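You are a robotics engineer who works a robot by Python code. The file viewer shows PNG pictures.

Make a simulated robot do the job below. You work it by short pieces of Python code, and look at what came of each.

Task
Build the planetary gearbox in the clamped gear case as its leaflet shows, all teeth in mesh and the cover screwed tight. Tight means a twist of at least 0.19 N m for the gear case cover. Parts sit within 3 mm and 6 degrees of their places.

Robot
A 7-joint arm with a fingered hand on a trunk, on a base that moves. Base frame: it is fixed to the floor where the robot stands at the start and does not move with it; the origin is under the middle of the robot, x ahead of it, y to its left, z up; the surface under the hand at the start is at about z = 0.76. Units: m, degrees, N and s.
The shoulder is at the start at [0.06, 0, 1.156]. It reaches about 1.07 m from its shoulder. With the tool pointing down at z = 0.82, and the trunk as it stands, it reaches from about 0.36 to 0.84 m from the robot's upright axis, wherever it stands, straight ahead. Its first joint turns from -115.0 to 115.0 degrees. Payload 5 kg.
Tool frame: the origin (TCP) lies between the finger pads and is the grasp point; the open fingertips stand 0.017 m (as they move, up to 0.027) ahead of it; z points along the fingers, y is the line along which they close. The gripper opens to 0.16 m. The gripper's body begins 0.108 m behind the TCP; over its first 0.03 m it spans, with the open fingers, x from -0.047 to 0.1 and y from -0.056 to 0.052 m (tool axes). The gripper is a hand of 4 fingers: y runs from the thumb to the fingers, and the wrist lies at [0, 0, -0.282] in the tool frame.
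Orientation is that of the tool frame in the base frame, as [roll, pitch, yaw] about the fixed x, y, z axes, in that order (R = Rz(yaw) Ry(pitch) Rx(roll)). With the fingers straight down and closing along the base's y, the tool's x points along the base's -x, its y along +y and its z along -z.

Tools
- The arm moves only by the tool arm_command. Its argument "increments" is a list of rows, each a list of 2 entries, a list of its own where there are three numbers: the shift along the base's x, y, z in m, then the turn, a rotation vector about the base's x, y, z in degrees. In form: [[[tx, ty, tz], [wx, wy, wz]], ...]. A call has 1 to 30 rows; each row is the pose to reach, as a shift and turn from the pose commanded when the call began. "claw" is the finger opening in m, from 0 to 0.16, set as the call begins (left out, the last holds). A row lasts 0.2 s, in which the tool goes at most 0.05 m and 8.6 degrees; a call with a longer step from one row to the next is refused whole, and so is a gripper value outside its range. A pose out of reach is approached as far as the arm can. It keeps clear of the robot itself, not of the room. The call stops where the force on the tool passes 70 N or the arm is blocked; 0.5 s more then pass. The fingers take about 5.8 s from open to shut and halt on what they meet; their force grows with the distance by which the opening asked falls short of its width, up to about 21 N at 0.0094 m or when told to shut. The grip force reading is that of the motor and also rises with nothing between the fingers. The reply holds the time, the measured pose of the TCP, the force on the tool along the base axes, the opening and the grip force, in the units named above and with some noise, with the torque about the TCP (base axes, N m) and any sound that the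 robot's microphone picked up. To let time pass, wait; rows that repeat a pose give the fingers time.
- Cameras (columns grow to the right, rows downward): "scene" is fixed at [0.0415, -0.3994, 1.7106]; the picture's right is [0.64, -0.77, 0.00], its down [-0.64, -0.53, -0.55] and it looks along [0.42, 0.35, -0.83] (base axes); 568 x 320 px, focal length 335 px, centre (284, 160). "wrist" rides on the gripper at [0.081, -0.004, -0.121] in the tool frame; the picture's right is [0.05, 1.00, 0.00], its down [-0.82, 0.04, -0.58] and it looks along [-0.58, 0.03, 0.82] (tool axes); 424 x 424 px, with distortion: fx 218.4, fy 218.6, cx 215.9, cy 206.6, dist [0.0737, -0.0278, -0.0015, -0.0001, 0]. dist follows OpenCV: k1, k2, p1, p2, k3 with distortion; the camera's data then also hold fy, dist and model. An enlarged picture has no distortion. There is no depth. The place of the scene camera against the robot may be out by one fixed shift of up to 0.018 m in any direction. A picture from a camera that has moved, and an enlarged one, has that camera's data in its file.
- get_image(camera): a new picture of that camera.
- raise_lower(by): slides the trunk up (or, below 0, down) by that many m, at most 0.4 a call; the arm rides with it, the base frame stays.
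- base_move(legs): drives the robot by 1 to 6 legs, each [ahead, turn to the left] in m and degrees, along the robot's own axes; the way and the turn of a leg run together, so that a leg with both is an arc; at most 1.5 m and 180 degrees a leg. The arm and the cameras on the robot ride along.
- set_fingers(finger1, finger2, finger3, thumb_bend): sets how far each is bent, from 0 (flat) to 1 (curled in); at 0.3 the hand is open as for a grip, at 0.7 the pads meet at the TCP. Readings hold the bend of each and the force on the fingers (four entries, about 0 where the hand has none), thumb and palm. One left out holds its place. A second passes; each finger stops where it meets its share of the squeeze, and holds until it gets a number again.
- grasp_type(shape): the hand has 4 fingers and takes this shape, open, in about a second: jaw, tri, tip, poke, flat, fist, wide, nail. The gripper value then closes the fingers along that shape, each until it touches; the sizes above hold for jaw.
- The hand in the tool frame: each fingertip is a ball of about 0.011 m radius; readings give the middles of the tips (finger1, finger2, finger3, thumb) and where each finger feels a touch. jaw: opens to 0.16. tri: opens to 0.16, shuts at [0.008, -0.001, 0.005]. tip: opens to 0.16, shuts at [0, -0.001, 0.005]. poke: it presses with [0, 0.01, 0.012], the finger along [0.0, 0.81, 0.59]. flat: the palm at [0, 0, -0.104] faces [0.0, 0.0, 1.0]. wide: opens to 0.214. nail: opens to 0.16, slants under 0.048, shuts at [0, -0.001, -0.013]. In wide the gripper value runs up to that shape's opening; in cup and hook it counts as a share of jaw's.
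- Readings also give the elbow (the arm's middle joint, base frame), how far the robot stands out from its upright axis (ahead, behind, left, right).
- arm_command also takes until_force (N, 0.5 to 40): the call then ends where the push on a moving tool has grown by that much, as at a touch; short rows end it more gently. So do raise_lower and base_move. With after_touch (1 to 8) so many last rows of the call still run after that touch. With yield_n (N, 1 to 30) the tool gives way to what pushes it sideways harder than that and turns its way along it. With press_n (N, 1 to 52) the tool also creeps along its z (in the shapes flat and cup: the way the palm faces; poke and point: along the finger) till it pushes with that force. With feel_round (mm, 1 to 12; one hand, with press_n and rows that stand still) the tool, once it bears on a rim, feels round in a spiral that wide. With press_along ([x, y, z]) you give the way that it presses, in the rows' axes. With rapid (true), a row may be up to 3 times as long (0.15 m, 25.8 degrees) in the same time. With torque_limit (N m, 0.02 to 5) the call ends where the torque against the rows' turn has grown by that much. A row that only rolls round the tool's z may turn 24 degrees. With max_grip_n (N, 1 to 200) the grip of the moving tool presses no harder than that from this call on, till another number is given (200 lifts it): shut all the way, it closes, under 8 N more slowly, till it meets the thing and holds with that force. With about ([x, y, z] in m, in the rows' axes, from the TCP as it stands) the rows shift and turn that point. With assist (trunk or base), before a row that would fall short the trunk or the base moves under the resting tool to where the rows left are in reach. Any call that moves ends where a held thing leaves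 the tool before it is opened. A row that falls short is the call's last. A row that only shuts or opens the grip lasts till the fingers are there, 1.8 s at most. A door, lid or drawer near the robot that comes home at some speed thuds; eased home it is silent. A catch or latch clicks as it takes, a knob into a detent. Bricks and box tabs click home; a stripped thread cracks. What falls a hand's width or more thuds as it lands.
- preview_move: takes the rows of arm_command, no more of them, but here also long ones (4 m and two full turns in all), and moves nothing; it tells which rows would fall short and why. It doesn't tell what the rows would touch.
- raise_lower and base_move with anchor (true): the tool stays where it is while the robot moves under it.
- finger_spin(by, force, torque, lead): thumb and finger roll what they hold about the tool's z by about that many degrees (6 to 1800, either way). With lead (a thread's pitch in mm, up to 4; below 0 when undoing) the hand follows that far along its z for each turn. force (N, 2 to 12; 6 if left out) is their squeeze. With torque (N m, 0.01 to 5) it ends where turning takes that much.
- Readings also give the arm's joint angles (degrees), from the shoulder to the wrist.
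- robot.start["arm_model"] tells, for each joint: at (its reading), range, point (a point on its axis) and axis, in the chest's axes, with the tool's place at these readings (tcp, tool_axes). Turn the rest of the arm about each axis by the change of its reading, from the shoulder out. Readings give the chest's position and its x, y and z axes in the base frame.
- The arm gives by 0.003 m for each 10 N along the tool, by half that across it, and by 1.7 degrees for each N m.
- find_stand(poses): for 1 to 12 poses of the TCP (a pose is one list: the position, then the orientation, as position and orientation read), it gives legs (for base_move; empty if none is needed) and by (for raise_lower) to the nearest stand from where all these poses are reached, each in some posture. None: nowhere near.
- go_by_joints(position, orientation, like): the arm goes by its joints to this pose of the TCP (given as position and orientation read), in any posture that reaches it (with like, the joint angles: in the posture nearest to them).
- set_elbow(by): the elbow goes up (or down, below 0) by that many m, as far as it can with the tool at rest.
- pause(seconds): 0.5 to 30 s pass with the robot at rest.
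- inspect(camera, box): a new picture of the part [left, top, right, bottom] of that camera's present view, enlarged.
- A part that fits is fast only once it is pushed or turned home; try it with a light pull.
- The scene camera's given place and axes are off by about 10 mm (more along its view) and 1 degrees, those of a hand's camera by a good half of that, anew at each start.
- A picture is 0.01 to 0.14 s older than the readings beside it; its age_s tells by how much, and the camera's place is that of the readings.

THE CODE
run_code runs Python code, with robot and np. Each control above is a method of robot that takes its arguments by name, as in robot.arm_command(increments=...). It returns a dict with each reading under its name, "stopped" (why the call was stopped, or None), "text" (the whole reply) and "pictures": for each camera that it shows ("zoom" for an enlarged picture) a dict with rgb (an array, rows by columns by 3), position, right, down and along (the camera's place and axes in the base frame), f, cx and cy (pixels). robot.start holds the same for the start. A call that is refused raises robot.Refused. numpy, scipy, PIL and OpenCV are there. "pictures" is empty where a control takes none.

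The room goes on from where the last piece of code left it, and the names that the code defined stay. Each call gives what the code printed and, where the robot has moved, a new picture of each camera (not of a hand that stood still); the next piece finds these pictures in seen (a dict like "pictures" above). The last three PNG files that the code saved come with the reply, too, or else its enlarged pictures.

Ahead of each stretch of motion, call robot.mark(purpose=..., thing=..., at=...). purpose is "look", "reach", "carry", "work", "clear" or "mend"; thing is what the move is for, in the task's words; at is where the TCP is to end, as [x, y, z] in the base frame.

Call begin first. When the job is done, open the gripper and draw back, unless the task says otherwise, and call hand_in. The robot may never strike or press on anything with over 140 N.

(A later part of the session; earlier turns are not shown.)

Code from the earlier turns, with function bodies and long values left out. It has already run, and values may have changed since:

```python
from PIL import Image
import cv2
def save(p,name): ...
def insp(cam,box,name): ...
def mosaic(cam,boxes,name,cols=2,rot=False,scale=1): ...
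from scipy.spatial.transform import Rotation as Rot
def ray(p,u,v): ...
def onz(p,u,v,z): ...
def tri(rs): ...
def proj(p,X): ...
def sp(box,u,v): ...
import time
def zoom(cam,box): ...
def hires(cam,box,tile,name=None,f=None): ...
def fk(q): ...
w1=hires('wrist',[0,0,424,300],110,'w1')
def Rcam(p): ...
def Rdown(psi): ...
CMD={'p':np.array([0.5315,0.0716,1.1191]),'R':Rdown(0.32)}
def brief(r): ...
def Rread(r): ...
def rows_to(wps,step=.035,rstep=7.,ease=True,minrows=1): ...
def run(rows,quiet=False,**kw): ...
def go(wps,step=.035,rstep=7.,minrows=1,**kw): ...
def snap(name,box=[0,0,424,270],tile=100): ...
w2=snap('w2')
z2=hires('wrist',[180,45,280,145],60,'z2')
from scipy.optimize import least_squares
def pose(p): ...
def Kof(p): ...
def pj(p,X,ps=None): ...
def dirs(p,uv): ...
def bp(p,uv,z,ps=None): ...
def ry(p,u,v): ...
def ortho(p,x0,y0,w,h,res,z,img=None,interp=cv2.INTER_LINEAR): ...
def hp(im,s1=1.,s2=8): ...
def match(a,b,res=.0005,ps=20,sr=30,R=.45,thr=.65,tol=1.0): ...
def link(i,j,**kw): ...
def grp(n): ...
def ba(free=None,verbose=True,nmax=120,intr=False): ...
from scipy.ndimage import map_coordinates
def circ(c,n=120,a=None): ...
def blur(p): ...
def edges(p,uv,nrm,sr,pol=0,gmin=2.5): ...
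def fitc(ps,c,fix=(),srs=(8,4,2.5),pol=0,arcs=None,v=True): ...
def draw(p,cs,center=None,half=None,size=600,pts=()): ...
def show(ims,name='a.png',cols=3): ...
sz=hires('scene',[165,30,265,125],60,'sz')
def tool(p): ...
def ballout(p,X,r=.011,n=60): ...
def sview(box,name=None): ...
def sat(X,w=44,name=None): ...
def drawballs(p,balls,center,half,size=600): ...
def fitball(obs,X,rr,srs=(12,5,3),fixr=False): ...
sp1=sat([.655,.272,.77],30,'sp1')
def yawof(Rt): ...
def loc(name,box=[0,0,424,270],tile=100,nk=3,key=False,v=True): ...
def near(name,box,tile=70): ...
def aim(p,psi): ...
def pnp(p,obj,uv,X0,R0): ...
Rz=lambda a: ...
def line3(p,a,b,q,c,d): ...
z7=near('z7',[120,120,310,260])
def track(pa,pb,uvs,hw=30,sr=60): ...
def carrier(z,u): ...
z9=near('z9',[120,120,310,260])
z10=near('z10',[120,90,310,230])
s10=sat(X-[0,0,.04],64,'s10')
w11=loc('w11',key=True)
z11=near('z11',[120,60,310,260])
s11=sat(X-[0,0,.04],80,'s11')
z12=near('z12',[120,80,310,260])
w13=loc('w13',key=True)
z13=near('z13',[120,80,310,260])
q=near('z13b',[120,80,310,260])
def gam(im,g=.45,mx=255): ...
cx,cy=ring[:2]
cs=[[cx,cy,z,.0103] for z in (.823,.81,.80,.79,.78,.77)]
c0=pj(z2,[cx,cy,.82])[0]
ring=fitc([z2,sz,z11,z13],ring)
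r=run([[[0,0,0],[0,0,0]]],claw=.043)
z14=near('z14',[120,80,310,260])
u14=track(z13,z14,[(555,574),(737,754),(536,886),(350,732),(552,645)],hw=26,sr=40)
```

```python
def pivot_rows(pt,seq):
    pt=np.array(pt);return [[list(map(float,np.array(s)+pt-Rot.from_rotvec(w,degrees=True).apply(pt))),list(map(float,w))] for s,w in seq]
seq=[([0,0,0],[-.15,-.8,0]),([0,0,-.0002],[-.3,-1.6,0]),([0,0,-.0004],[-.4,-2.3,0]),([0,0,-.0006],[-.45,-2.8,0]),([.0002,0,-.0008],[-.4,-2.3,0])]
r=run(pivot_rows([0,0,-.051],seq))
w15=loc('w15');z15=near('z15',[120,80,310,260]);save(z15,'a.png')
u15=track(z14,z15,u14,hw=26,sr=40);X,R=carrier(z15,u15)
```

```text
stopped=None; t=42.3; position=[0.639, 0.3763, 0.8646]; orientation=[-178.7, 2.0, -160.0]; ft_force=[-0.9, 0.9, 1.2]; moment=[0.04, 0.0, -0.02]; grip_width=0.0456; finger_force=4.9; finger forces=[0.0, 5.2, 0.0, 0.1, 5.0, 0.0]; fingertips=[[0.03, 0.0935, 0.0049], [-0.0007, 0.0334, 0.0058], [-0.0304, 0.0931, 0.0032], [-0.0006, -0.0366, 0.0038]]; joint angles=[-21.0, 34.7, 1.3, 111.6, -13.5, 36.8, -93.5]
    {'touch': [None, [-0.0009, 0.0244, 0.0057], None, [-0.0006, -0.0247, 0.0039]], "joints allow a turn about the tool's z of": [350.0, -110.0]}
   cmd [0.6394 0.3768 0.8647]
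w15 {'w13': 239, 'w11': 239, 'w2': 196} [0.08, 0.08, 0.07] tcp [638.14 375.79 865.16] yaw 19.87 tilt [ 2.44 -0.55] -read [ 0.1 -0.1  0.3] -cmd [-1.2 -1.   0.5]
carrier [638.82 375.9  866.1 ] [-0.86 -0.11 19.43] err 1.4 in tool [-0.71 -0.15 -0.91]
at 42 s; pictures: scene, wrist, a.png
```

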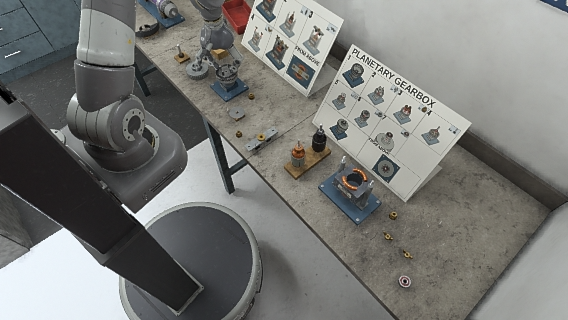

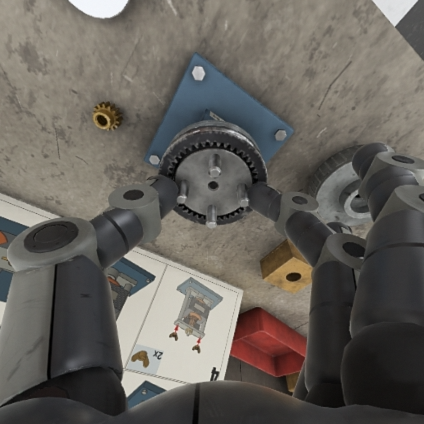

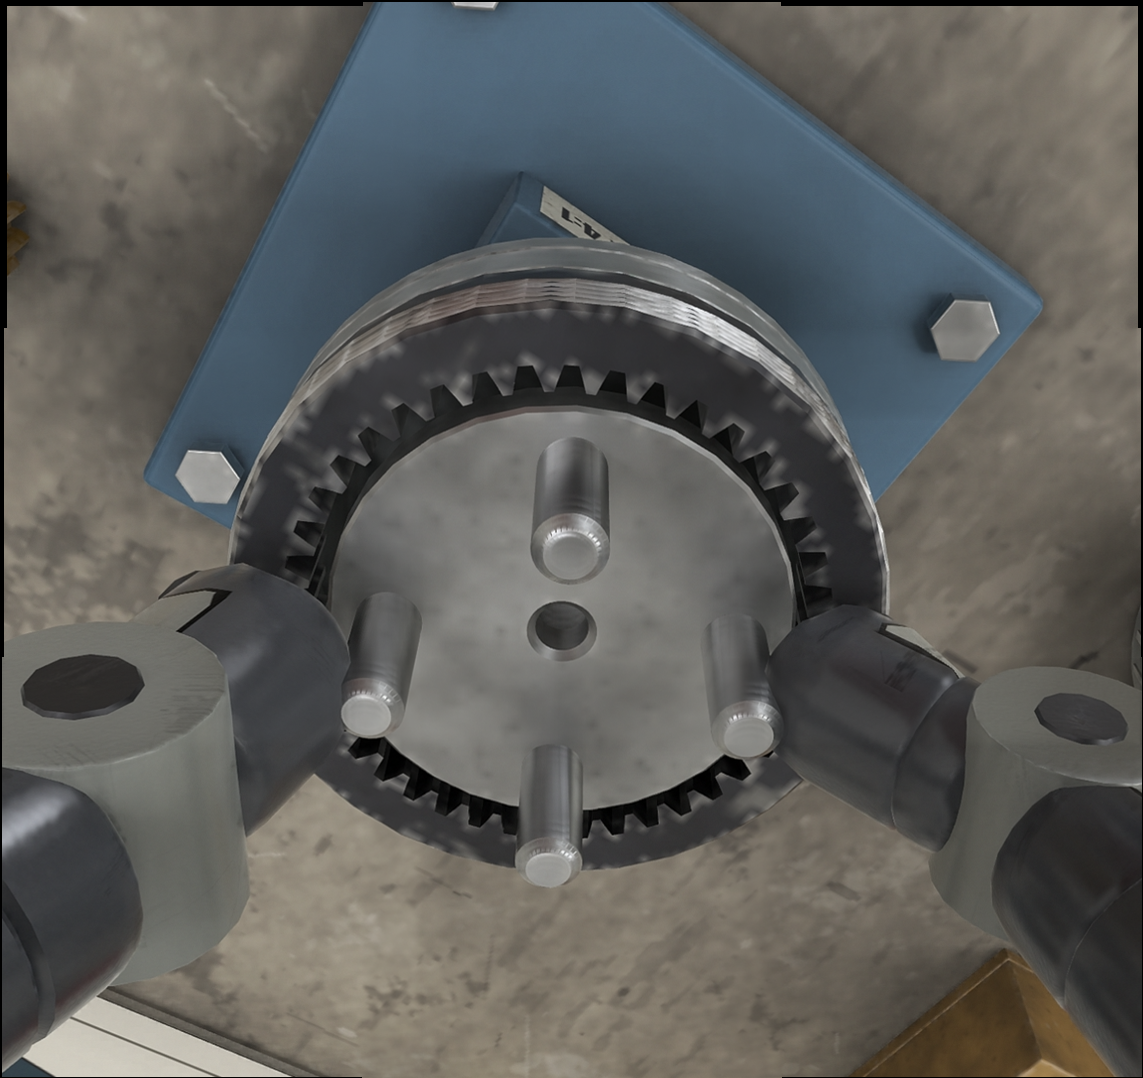

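```python
cx,cy=.63985,.37535
def back(u,v): return c0+(np.array([u,v])-400)/5
def fitpts(p,uv,c,fr):
    c=np.array(c,float)
    def f(x):
        cc=c.copy();cc[fr]+=x*1e-3;return (np.linalg.norm(bp(p,uv,cc[2])[:,:2]-cc[:2],axis=1)-cc[3])*1e3
    s=least_squares(f,np.zeros(len(fr)));c[fr]+=s.x*1e-3;print(np.round(c*1e3,2),np.round(s.fun,2));return c
a=fitpts(z2,[back(*q) for q in [(205,260),(235,355),(300,410),(370,422),(460,393),(520,320),(543,230)]],[cx,cy,.79,.007],[2,3])
b=fitpts(z2,[back(*q) for q in [(140,365),(200,455),(290,508),(370,519),(490,485),(590,375),(626,245)]],[cx,cy,.79,.01],[2,3])
c=fitpts(z2,[back(*q) for q in [(212,235),(255,295),(350,335),(460,300),(505,230),(522,185)]],[cx,cy,.78,.007],[2,3])
o=ortho(z2,cx-.016,cy-.016,800,800,.00004,.79,interp=cv2.INTER_CUBIC)
sq=zoom('scene',[372,62,402,79])
show([gam(o,.7,50),cv2.resize(w1['rgb'][960:1110,440:590][::-1,::-1],(800,800),interpolation=cv2.INTER_CUBIC),gam(draw(s11,[],np.array([290,195]),50,800),.7,120),cv2.resize(zoom('scene',[366,72,406,108])['rgb'][:,124:444],(800,800),interpolation=cv2.INTER_CUBIC)],cols=2)
```

```text
[639.85 375.35 787.91   6.84] [-0.15 -0.    0.01 -0.08  0.    0.01  0.2 ]
[639.85 375.35 789.02  10.31] [-0.04  0.05  0.01 -0.03  0.03 -0.05  0.03]
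[639.85 375.35 770.73   6.82] [-0.24 -0.29 -0.17  0.21  0.13  0.36]
at 42 s; pictures: a.png
```

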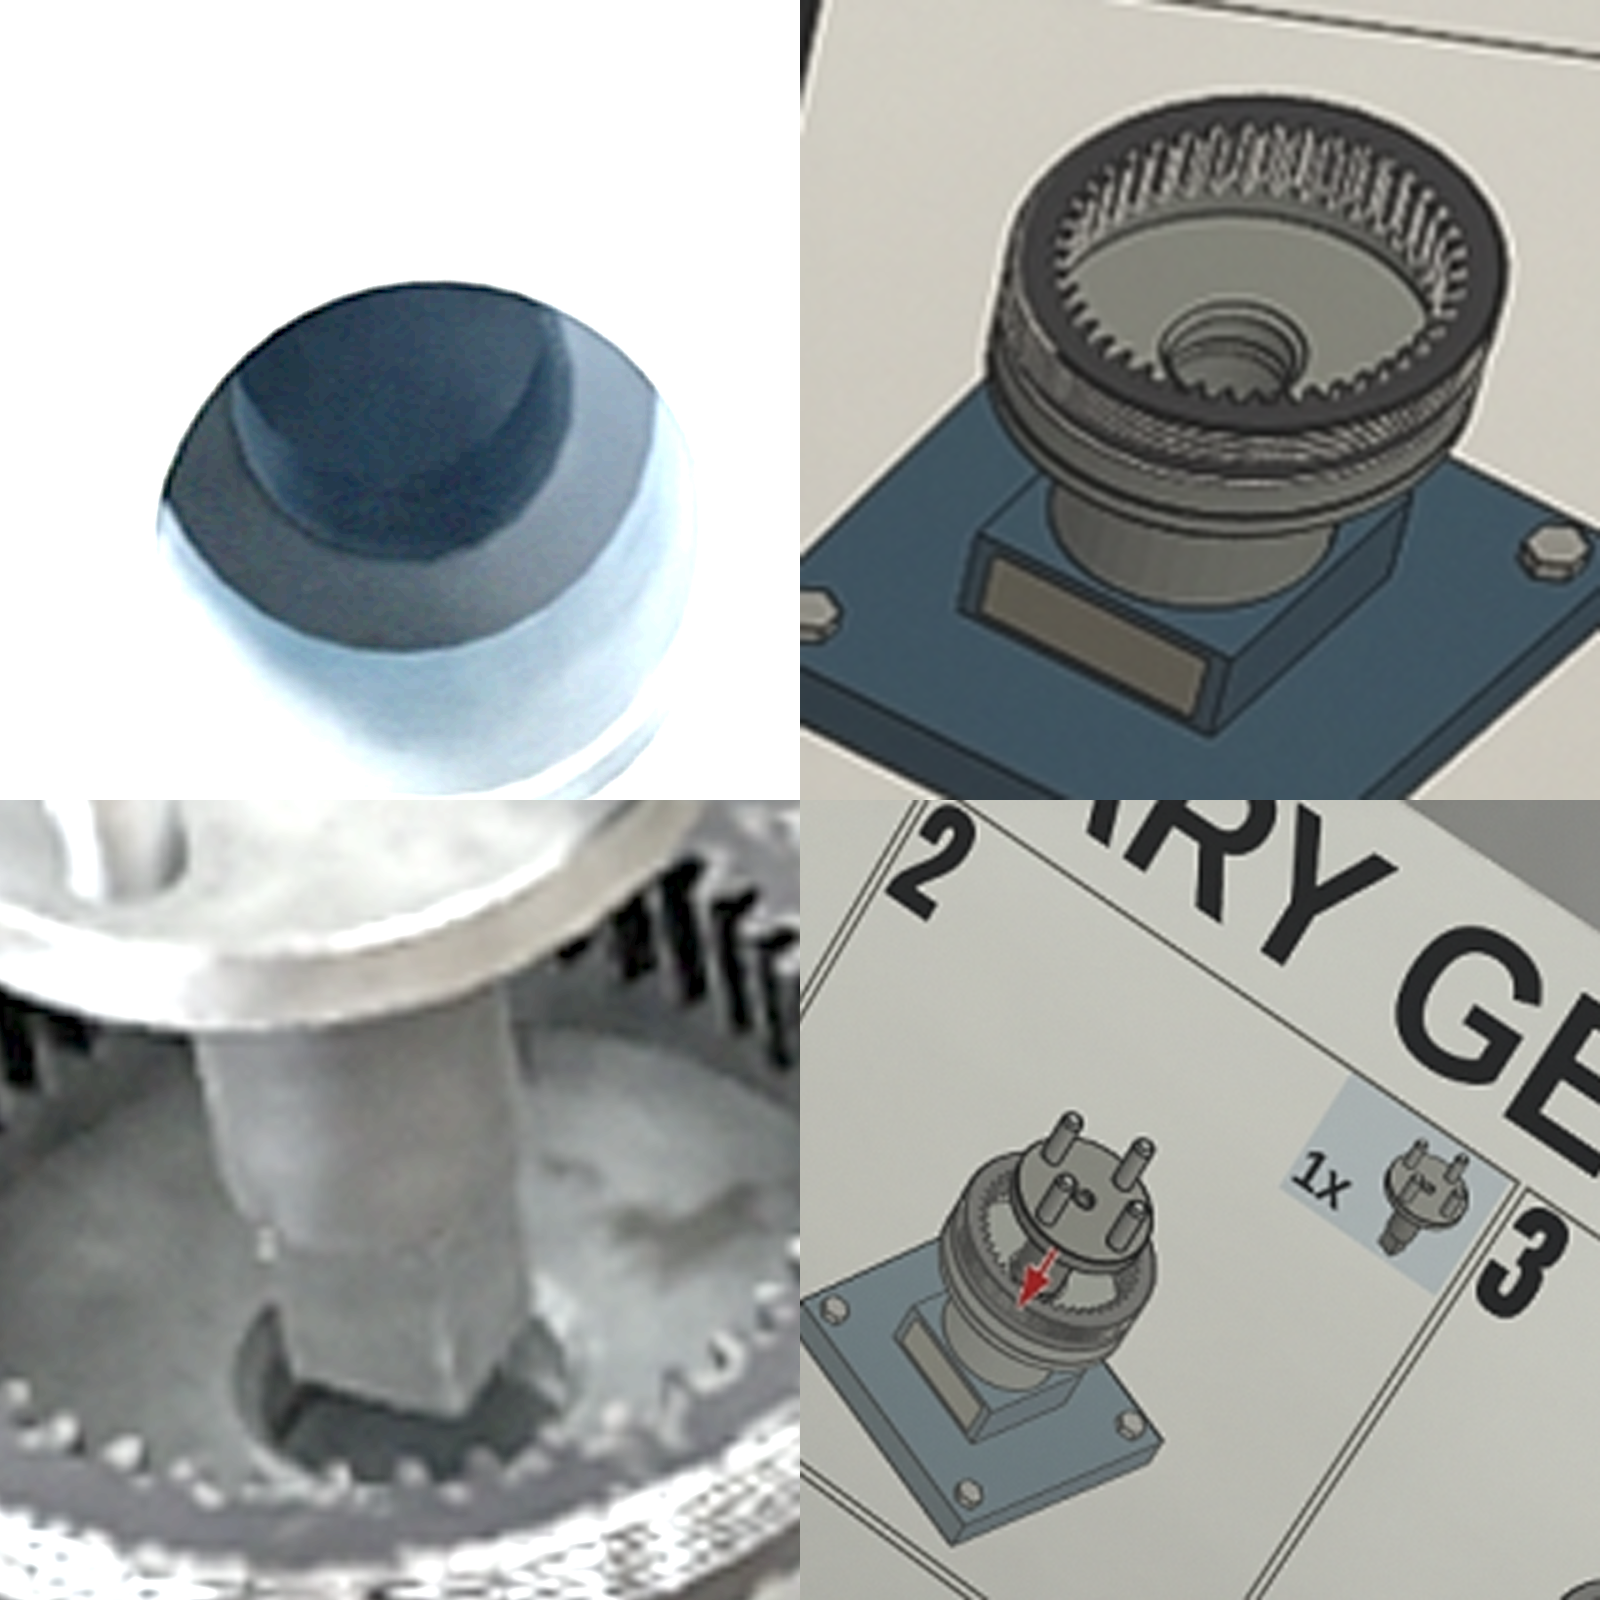

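```python
B=bp(w2,[(815,235),(1089,284),(790,521)],.774);print(B)
yawP=np.mean([np.degrees(np.arctan2(*(B[2]-B[0])[1::-1])),np.degrees(np.arctan2(*(B[1]-B[0])[1::-1]))-90]);print(yawP,(B[1]+B[2])/2)
def rigid_rows(Xo,Ro,targets):
    """rows that carry a held thing from pose Xo,Ro through target poses"""
    t=CMD['t'];out=[]
    for Xn,Rn in targets:
        D=Rn@Ro.T;out.append([list(map(float,Xn+D@(t-Xo)-t)),list(map(float,Rot.from_matrix(D).as_rotvec(degrees=True)))])
    return out
Ro=Rot.from_euler('zxy',[19.4,-.7,-.7],degrees=True).as_matrix()
ys=np.linspace(19.4,yawP,8)
rows=rigid_rows(X,Ro,[(np.array([cx,cy,X[2]-.0002]),Rz(y)) for y in ys])
r=run(rows,claw=.040,max_grip_n=9)
w16=loc('w16');z16=near('z16',[120,80,310,260]);save(z16,'a.png')
u16=track(z15,z16,u15,hw=24,sr=25);X,R=carrier(z16,u16)
```

```text
[[0.5874 0.339  0.774 ]
 [0.6033 0.4278 0.774 ]
 [0.6763 0.323  0.774 ]]
-10.167456256667862 [0.6398 0.3754 0.774 ]
stopped=None; t=44.9; position=[0.6392, 0.3756, 0.8662]; orientation=[-179.5, 1.2, 170.6]; ft_force=[-1.1, 0.3, -0.2]; moment=[0.0, 0.0, 0.03]; grip_width=0.0452; finger_force=8.7; finger forces=[0.1, 8.1, 0.1, 0.0, 7.9, 0.0]; fingertips=[[0.0295, 0.0964, 0.0044], [-0.0007, 0.0334, 0.0058], [-0.0304, 0.0931, 0.0032], [0.0001, -0.0355, 0.0039]]; joint angles=[-27.3, 35.4, -6.5, 110.4, -5.2, 39.1, -72.4]
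    {'touch': [None, [-0.0006, 0.0244, 0.0053], None, [0.0, -0.0255, 0.0045]], "joints allow a turn about the tool's z of": [320.0, -140.0]}
   cmd [0.6404 0.3766 0.8645]
w16 {'w13': 123, 'w11': 148, 'w2': 228} [0.08, 0.07, 0.07] tcp [638.97 375.93 865.73] yaw -9.31 tilt [ 1.21 -0.74] -read [ 0.  -0.1 -0.4] -cmd [-1.5 -0.7  1.3]
carrier [639.73 375.66 866.31] [ -1.14   0.71 -10.57] err 5.1 in tool [-0.81 -0.14 -0.56]
at 45 s; pictures: scene, wrist, a.png
```

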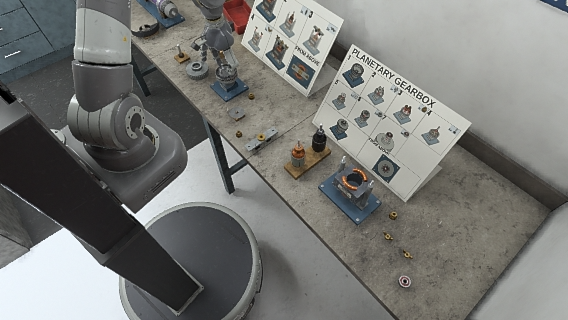

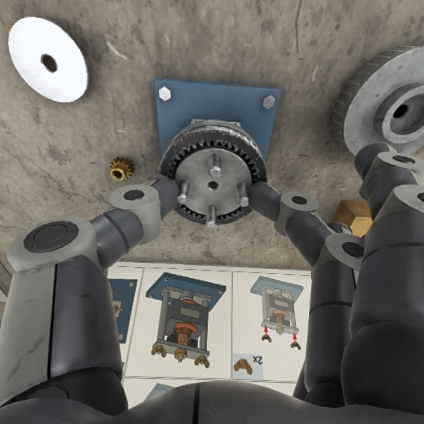

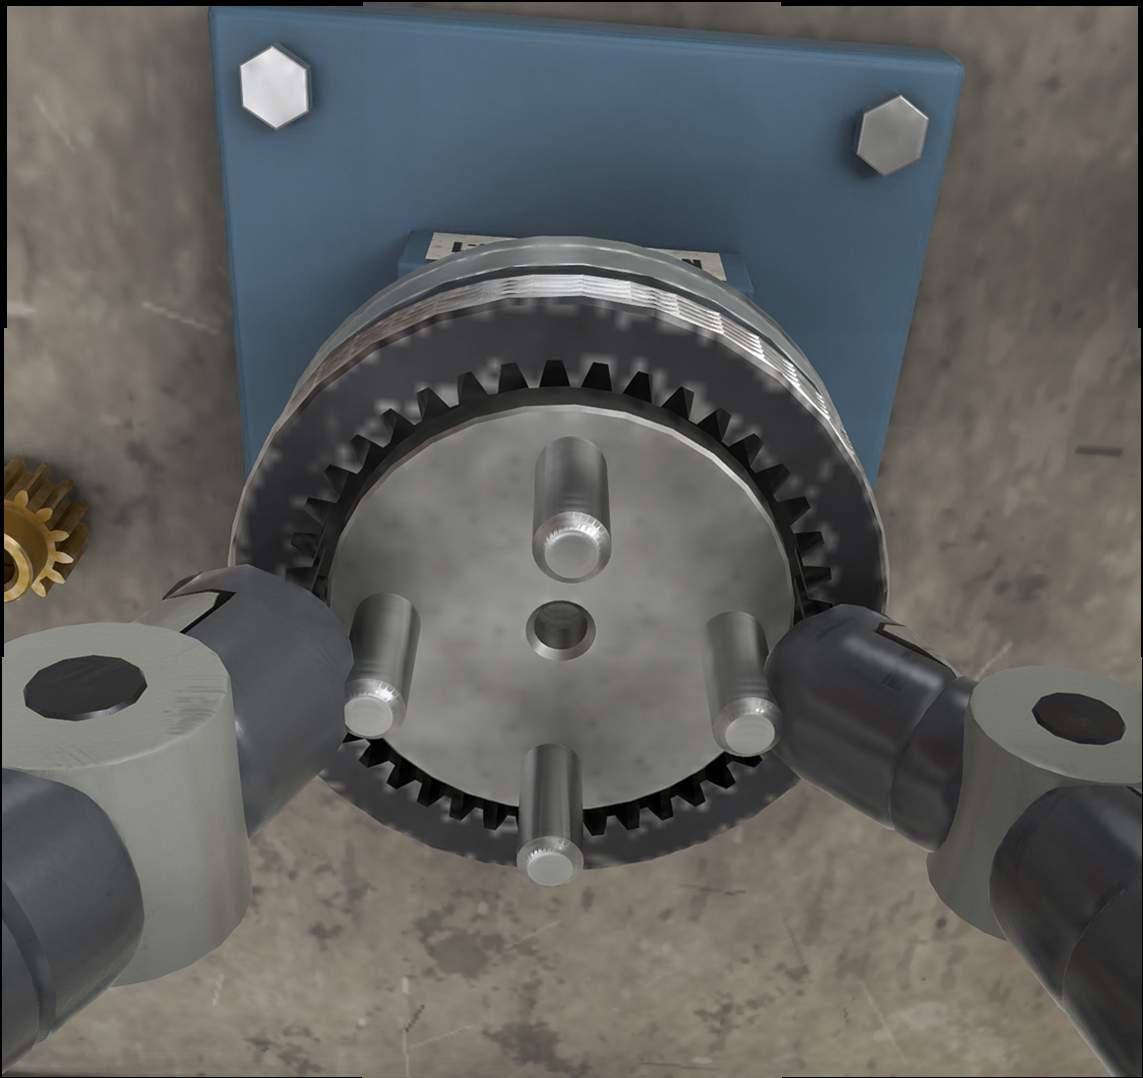

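```python
u16=np.array([(570,554),(750,733),(549,868),(369,715),(561,629)]);X,R=carrier(z16,u16)
r=run([[[.0002,-.0002,-z],[0,0,0]] for z in(.001,.002,.002,.002)])
w17=loc('w17');z17=near('z17',[120,80,310,260]);save(z17,'a.png')
u17=track(z16,z17,u16,hw=24,sr=25);X,R=carrier(z17,u17)
```

```text
carrier [639.77 375.85 866.07] [-0.49  0.44 -9.64] err 1.3 in tool [-0.8   0.05 -0.32]
stopped=None; t=46.4; position=[0.6408, 0.3758, 0.8654]; orientation=[-179.7, 1.3, 170.6]; ft_force=[0.4, -0.6, 1.8]; moment=[0.14, -0.02, -0.01]; grip_width=0.0453; finger_force=9.1; finger forces=[0.0, 13.7, 0.1, 0.1, 9.0, 0.0]; fingertips=[[0.0295, 0.0964, 0.0044], [-0.0007, 0.0334, 0.0058], [-0.0304, 0.0931, 0.0032], [0.0001, -0.0355, 0.0039]]; joint angles=[-27.0, 35.6, -6.3, 110.3, -5.0, 38.8, -72.5]
    {'mean force': [-0.1, -0.31, 0.52], 'touch': [None, [-0.0004, 0.0278, 0.0099], None, [0.0005, -0.0239, 0.0039]], "joints allow a turn about the tool's z of": [320.0, -140.0]}
   cmd [0.6406 0.3764 0.8625]
w17 {'w11': 145, 'w13': 122, 'w2': 225} [0.08, 0.08, 0.08] tcp [639.69 375.84 864.06] yaw -9.34 tilt [ 1.24 -0.56] -read [-0.5 -0.3 -0.4] -cmd [-1.  -0.5  1.6]
carrier [640.55 375.58 864.43] [ 0.02  0.74 -9.67] err 1.5 in tool [-0.9  -0.11 -0.35]
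at 46 s; pictures: scene, wrist, a.png
```

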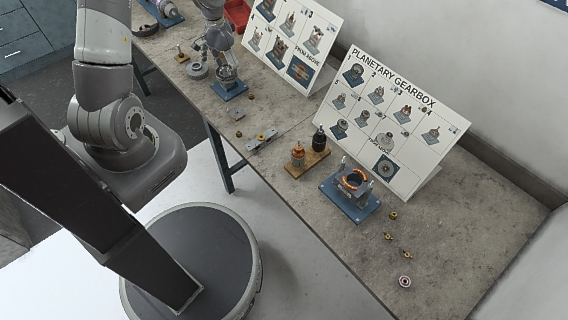

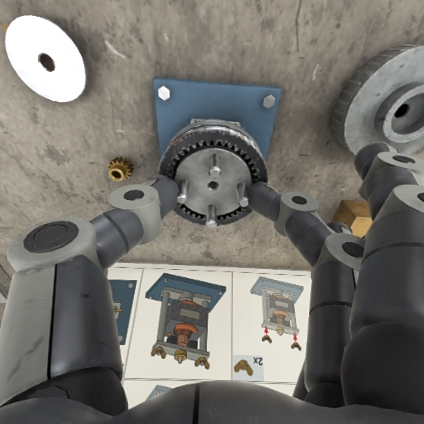

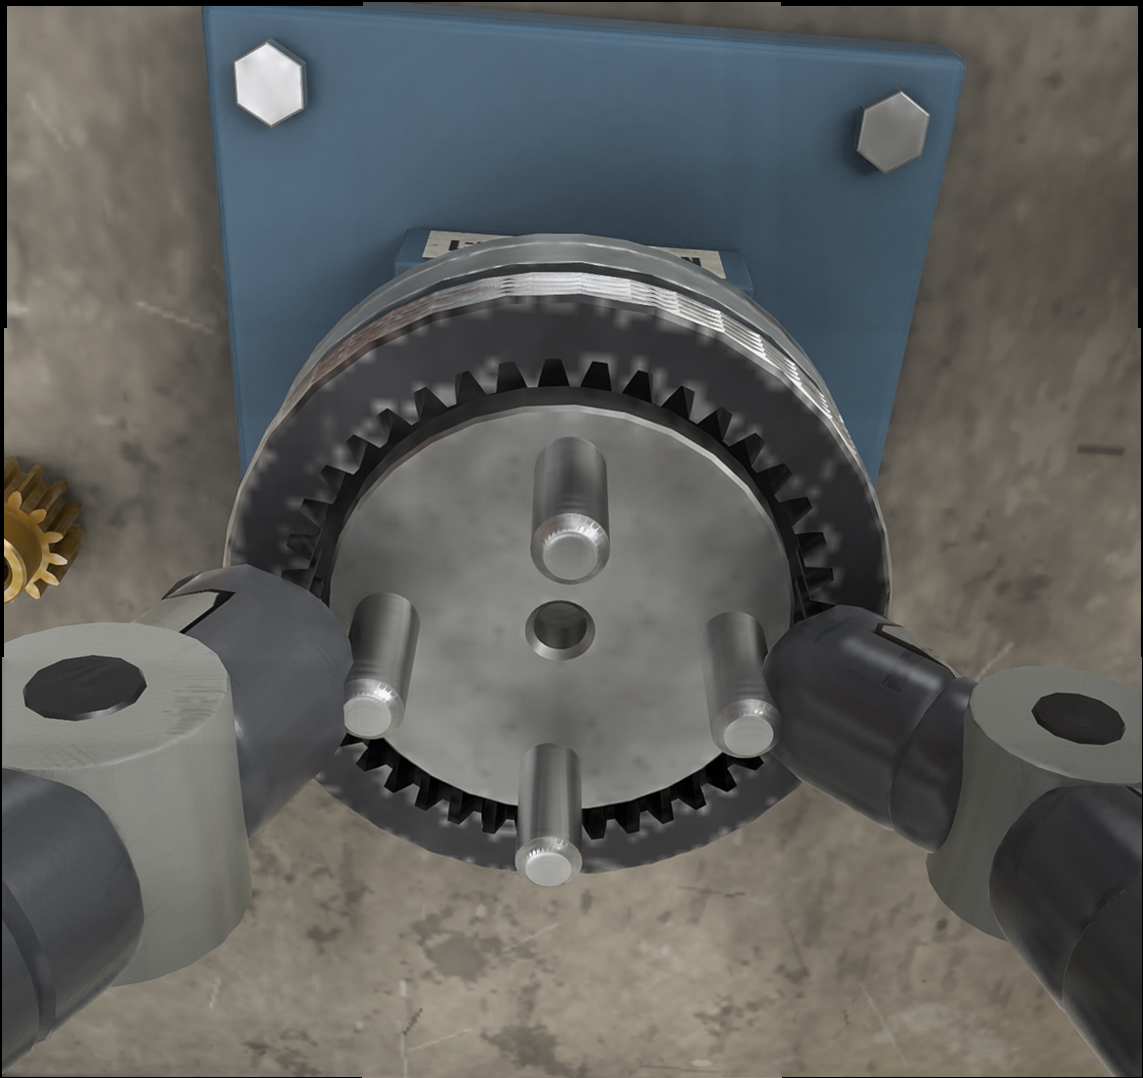

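```python
robot.mark(purpose='clear',thing='planet carrier',at=[0.640,0.375,0.866])
r=run([[[-.0003,0,.0003],[0,0,0]],[[-.0005,0,.001],[0,0,0]]],claw=.054)
w18=loc('w18',key=True);z18=near('z18',[90,80,310,260]);save(z18,'a.png')
s18=sat(CMD['t']-[0,0,.01],60,'s18');save(s18,'b.png')
```

```text
stopped=None; t=48.5; position=[0.6406, 0.3756, 0.8653]; orientation=[-179.5, 1.2, 170.8]; ft_force=[-0.6, 0.6, -1.9]; moment=[-0.01, -0.01, 0.01]; grip_width=0.0568; finger_force=0.1; finger forces=[0.0, 0.0, 0.1, 0.0, 0.0, 0.0]; fingertips=[[0.0303, 0.0971, 0.0038], [-0.0005, 0.0418, 0.0071], [-0.0299, 0.0957, 0.0043], [-0.001, -0.0396, 0.0036]]; joint angles=[-27.1, 35.7, -6.4, 110.3, -5.1, 38.9, -72.5]
    {"joints allow a turn about the tool's z of": [320.0, -140.0]}
   cmd [0.6401 0.3764 0.8635]
w18 {'w13': 123, 'w11': 151, 'w2': 223} [0.08, 0.07, 0.07] tcp [639.55 375.7  863.91] yaw -9.29 tilt [ 1.18 -0.72] -read [-0.3  0.3 -0.5] -cmd [-0.6 -0.7  0.5]
at 48 s; pictures: scene, wrist, a.png, b.png
```

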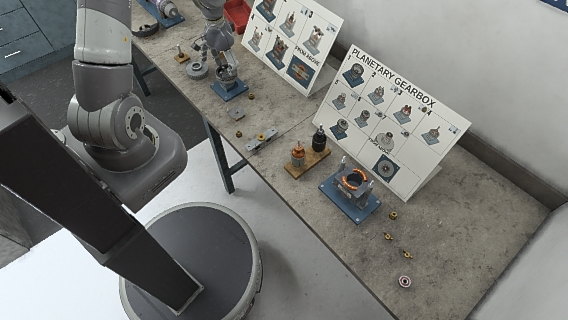

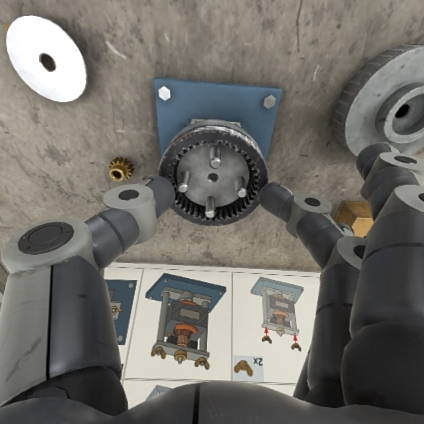

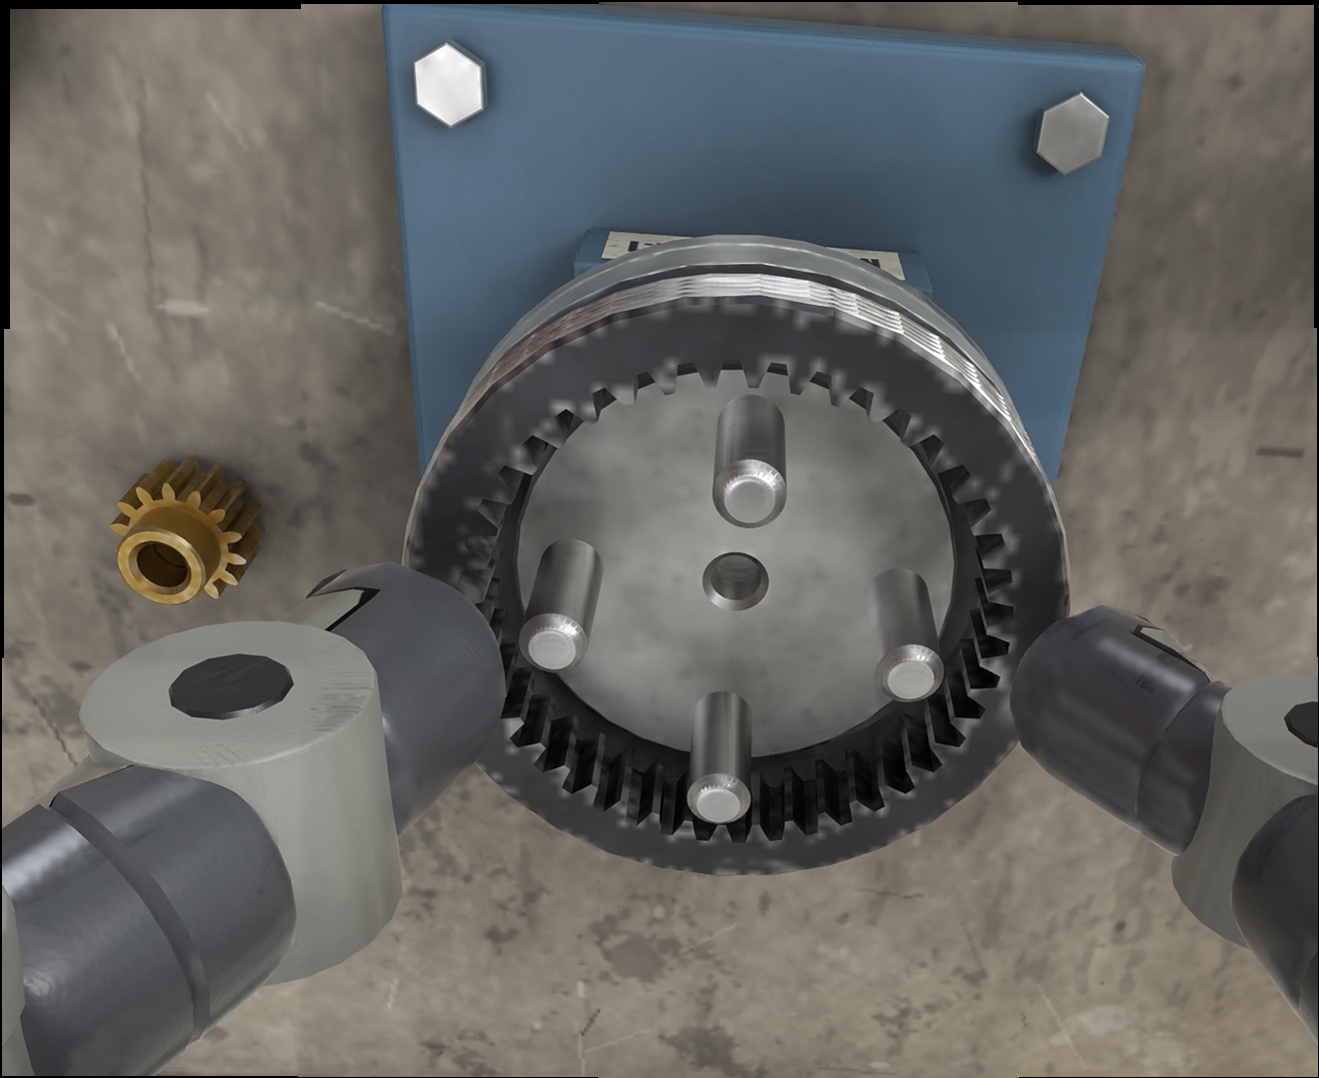

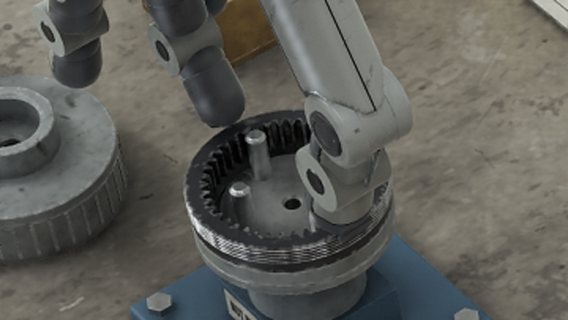

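```python
u18=np.array([(749,497),(910,679),(718,804),(552,649),(736,580)]);X,R=carrier(z18,u18)
def polar(p,c,z,rs,n=840,ch=None,Rm=np.eye(3)):
    a=np.arange(n)*2*np.pi/n;im=p['rgb'].astype(np.float32);g=im.mean(2) if ch is None else im@np.array(ch,np.float32)
    out=[]
    for rr in rs:
        uv=pj(p,np.array([c[0],c[1],z])+np.c_[rr*np.cos(a),rr*np.sin(a),0*a]@Rm.T);out.append(map_coordinates(g,[uv[:,1],uv[:,0]],order=1))
    return a,np.array(out)
def ringteeth(c,z,ph):  # ph: angle of a gap's middle
    pts=[]
    for k in range(42):
        for rr,w in((.0303,-.00185),(.0334,-.0007),(.0334,.0007),(.0303,.00185)):
            a=np.radians(ph+k*360/42)+w/rr;pts.append([c[0]+rr*np.cos(a),c[1]+rr*np.sin(a),z])
    return np.array(pts)
for p,arcs in((z17,[(100,240),(-50,30)]),(z15,[(130,270),(-20,60)]),(z18,[(-70,90)])):
    a,v=polar(p,[cx,cy],.8449,[.0315,.032,.0325]);v=np.minimum(v,np.percentile(v,60)).mean(0)
    for a0,a1 in arcs:
        w=np.clip(((np.degrees(a)-a0)%360)/(a1-a0),0,1);w=np.sin(np.pi*w)**2
        f=(w*-(v-np.average(v,weights=w))*np.exp(42j*a)).sum();print('gap phase',np.degrees(np.angle(f))/42%(360/42),abs(f)/w.sum())
hub=fitc([w1,w2,w11,z18,sp1],[.6548,.2732,.780,.0047],srs=(5,3,2))
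o=ortho(z18,cx-.045,cy-.045,900,900,.0001,.8449,interp=cv2.INTER_CUBIC);Image.fromarray(gam(o,.7)).save('a.png')
show([draw(p,[hub,[hub[0],hub[1],.772,.012],[hub[0],hub[1],.76,.012]],half=h) for p,h in((z18,120),(w2,55),(sp1,100))],'b.png')
```

```text
carrier [639.59 375.09 852.89] [  0.21  -0.03 -11.52] err 1.0 in tool [ 0.11 -0.49 11.03]
gap phase 2.8403829937166005 11.416340878785102
gap phase 2.5000447644005637 7.976290286133003
gap phase 2.654257319274289 10.873906524358462
gap phase 2.909139984213055 9.017041083736371
gap phase 2.6076939128379064 14.288842169790238
circle [654.89 272.61 779.77   4.37] n 591 med 0.42
at 48 s; pictures: a.png, b.png
```

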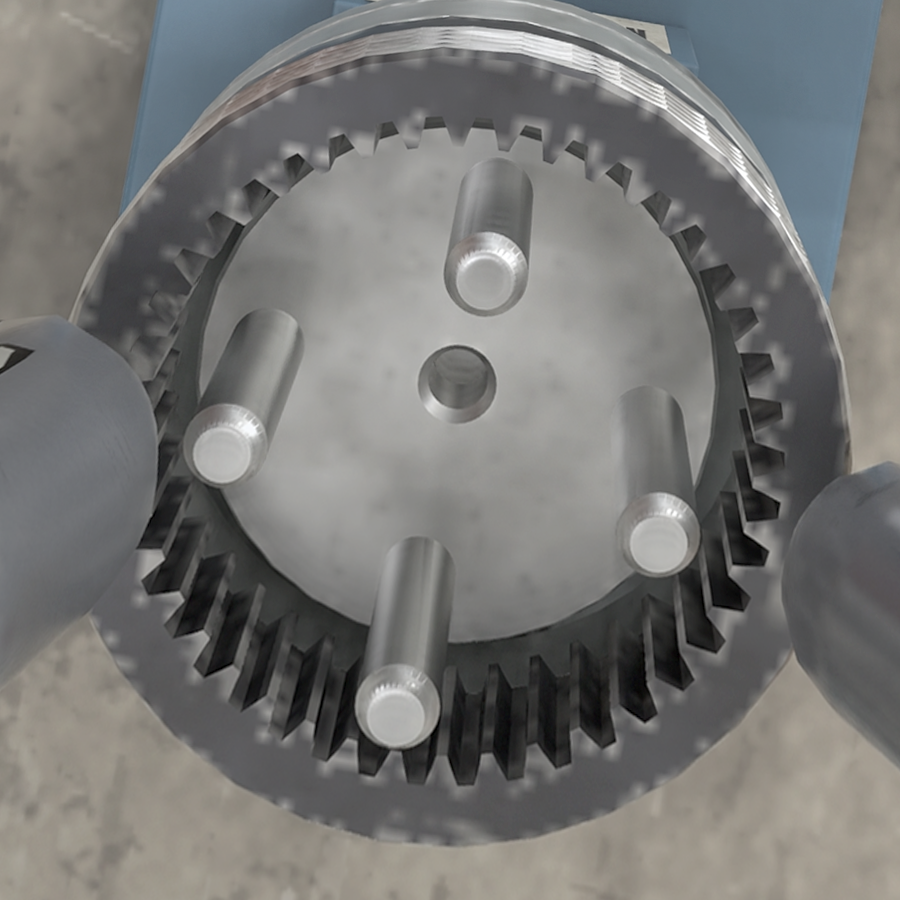

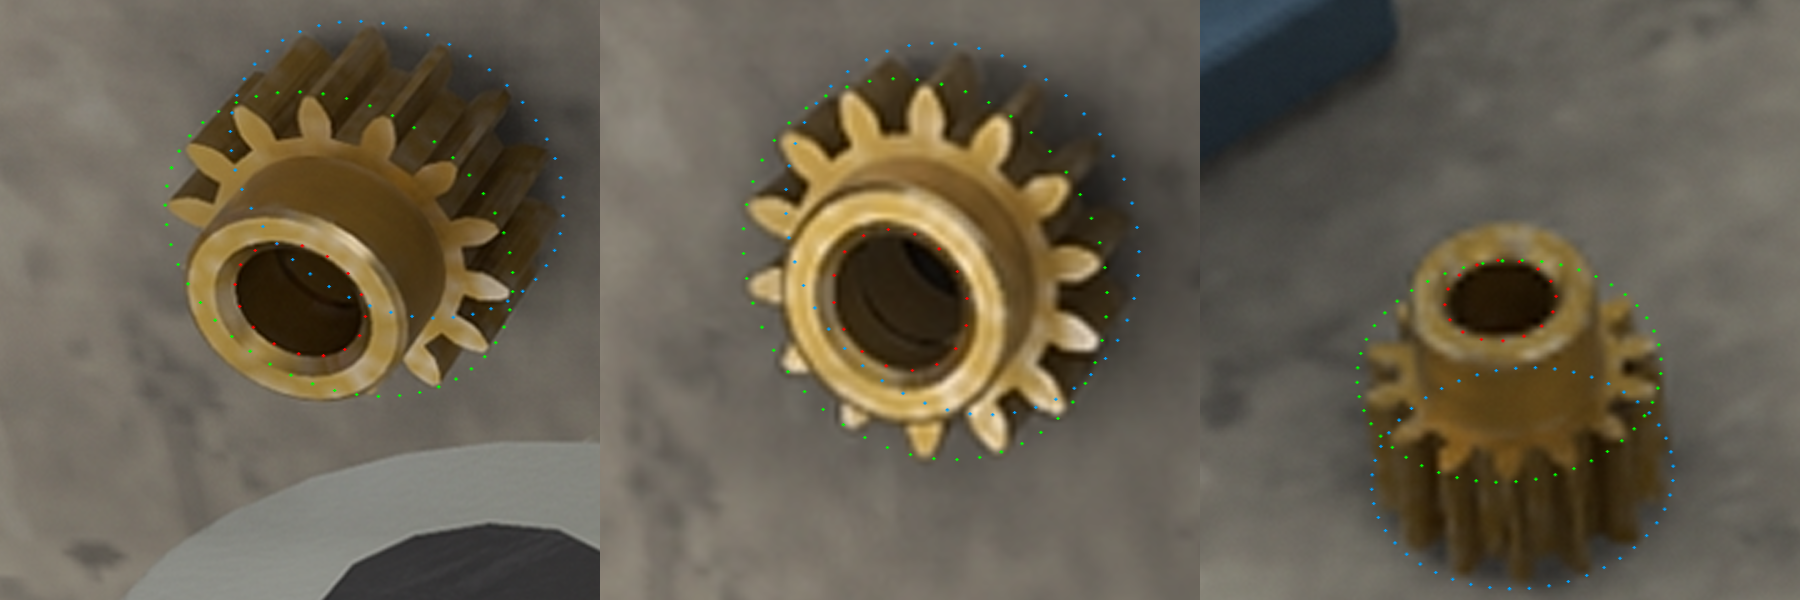

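```python
cx,cy=.6397,.3753;ZR=.8449;GAP=2.69;PT=360/14;alpha=-11.5
def tau_need(al): return (3*GAP-2*al)%PT
def phase(p,c,z,arc=None,Rm=np.eye(3),rs=(.010,.0105,.011),ch=(1,0,-1)):
    a,v=polar(p,c,z,rs,ch=ch,Rm=Rm);v=v.mean(0)
    C=pose(p)[0];a0=np.arctan2(C[1]-c[1],C[0]-c[0]);d=(a-a0+np.pi)%(2*np.pi)-np.pi
    w=np.cos(np.clip(d/np.radians(arc or 130),-1,1)*np.pi/2)**2
    f=(w*(v-np.average(v,weights=w))*np.exp(14j*a)).sum()/w.sum();return np.degrees(np.angle(f))/14%PT,abs(f)
for p in(w2,w11,w13,z18): print(phase(p,hub,.772))
def ball2(p,side,y0,z0,v=True):
    t,Rt=tool(p);rr=.01255 if side<0 else .0102;a=np.arange(-80,20,3.) if side<0 else np.arange(160,255,3.);x=np.array([y0,z0])
    for sr in(22,10,4):
        X=t+Rt@[0,*x];uv=ballout(p,X,rr,a);nr=uv-pj(p,X);nr/=np.linalg.norm(nr,axis=1)[:,None];e,ok=edges(p,uv,nr,sr,0)
        s=least_squares(lambda d:((ballout(p,t+Rt@[0,*(x+d*1e-3)],rr,a[ok])-e[ok])*nr[ok]).sum(1),np.zeros(2),loss='cauchy',f_scale=sr/4);x=x+s.x*1e-3
    if v: print('ball',side,np.round(x*1e3,2),np.round(np.median(abs(s.fun)),2))
    return t+Rt@[0,*x],rr
for p,a,b in((z7,-.043,.040),(z9,-.037,.0345),(z10,-.037,.0345)): ball2(p,-1,a,.004);ball2(p,1,b,.006)
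print(tau_need(alpha))
```

```text
(np.float64(15.228852059367224), np.float64(15.299874914272714))
(np.float64(15.481025368146307), np.float64(13.997081455478082))
(np.float64(15.443860323880568), np.float64(13.159315973157199))
(np.float64(15.37205140084641), np.float64(10.281871422566947))
ball -1 [-42.83   3.8 ] 0.54
ball 1 [40.52  6.04] 0.41
ball -1 [-34.8    3.59] 0.58
ball 1 [33.3   6.25] 0.48
ball -1 [-34.97   3.81] 0.74
ball 1 [33.34  6.46] 0.39
5.355714285714285
at 48 s; pictures: none, as the robot has not moved
```

```python
TILT=2.6
def Rp(psi,tilt=None):  # thumb side lowered
    return Rdown(psi)@Rot.from_euler('x',-(TILT if tilt is None else tilt),degrees=True).as_matrix()
print(Rp(0)@[0,-.018,.0037],Rp(0)@[0,.0155,.0063])
CMD['e']=np.array([-.0006,-.0006,.0002]);CMD['eR']=Rz(.1)
robot.mark(purpose='reach',thing='first planet gear',at=[0.655,0.2726,0.786])
r=go([aim([.640,.372,.884],Rp(-12,0)),aim([.648,.32,.892],Rp(-38,1)),aim([.654,.279,.872],Rp(-58)),aim([hub[0],hub[1],.845],Rp(-62)),aim([hub[0],hub[1],.7868],Rp(-62))],step=.028,claw=.026)
w19=loc('w19',key=True);z19=near('z19',[150,120,280,240]);save(z19,'a.png')
s19=sat(CMD['t']+[0,0,.01],70,'s19');save(s19,'b.png')
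```

```text
[ 0.     -0.0178 -0.0045] [ 0.      0.0158 -0.0056]
stopped=None; t=51.6; position=[0.6549, 0.272, 0.7878]; orientation=[177.4, -0.2, 118.2]; ft_force=[0.4, -0.7, 0.3]; moment=[-0.01, 0.0, 0.0]; grip_width=0.0249; finger_force=0.2; finger forces=[0.1, 0.1, 0.0, 0.1, 0.0, 0.0]; fingertips=[[0.0294, 0.125, -0.0149], [-0.0001, 0.0234, 0.0075], [-0.0299, 0.1253, -0.0148], [-0.0005, -0.0248, 0.004]]; joint angles=[-18.4, 43.6, -11.1, 112.9, 15.7, 26.8, -44.8]
    {"joints allow a turn about the tool's z of": [270.0, -190.0]}
   cmd [0.6555 0.2732 0.7866]
w19 {'w13': 42, 'w11': 49, 'w2': 78} [0.08, 0.1, 0.09] tcp [654.18 272.48 787.82] yaw -61.79 tilt [2.07 1.38] -read [-0.2 -0.1 -0.1] -cmd [-1.3 -0.7  1.2]
at 52 s; pictures: scene, wrist, a.png, b.png
```

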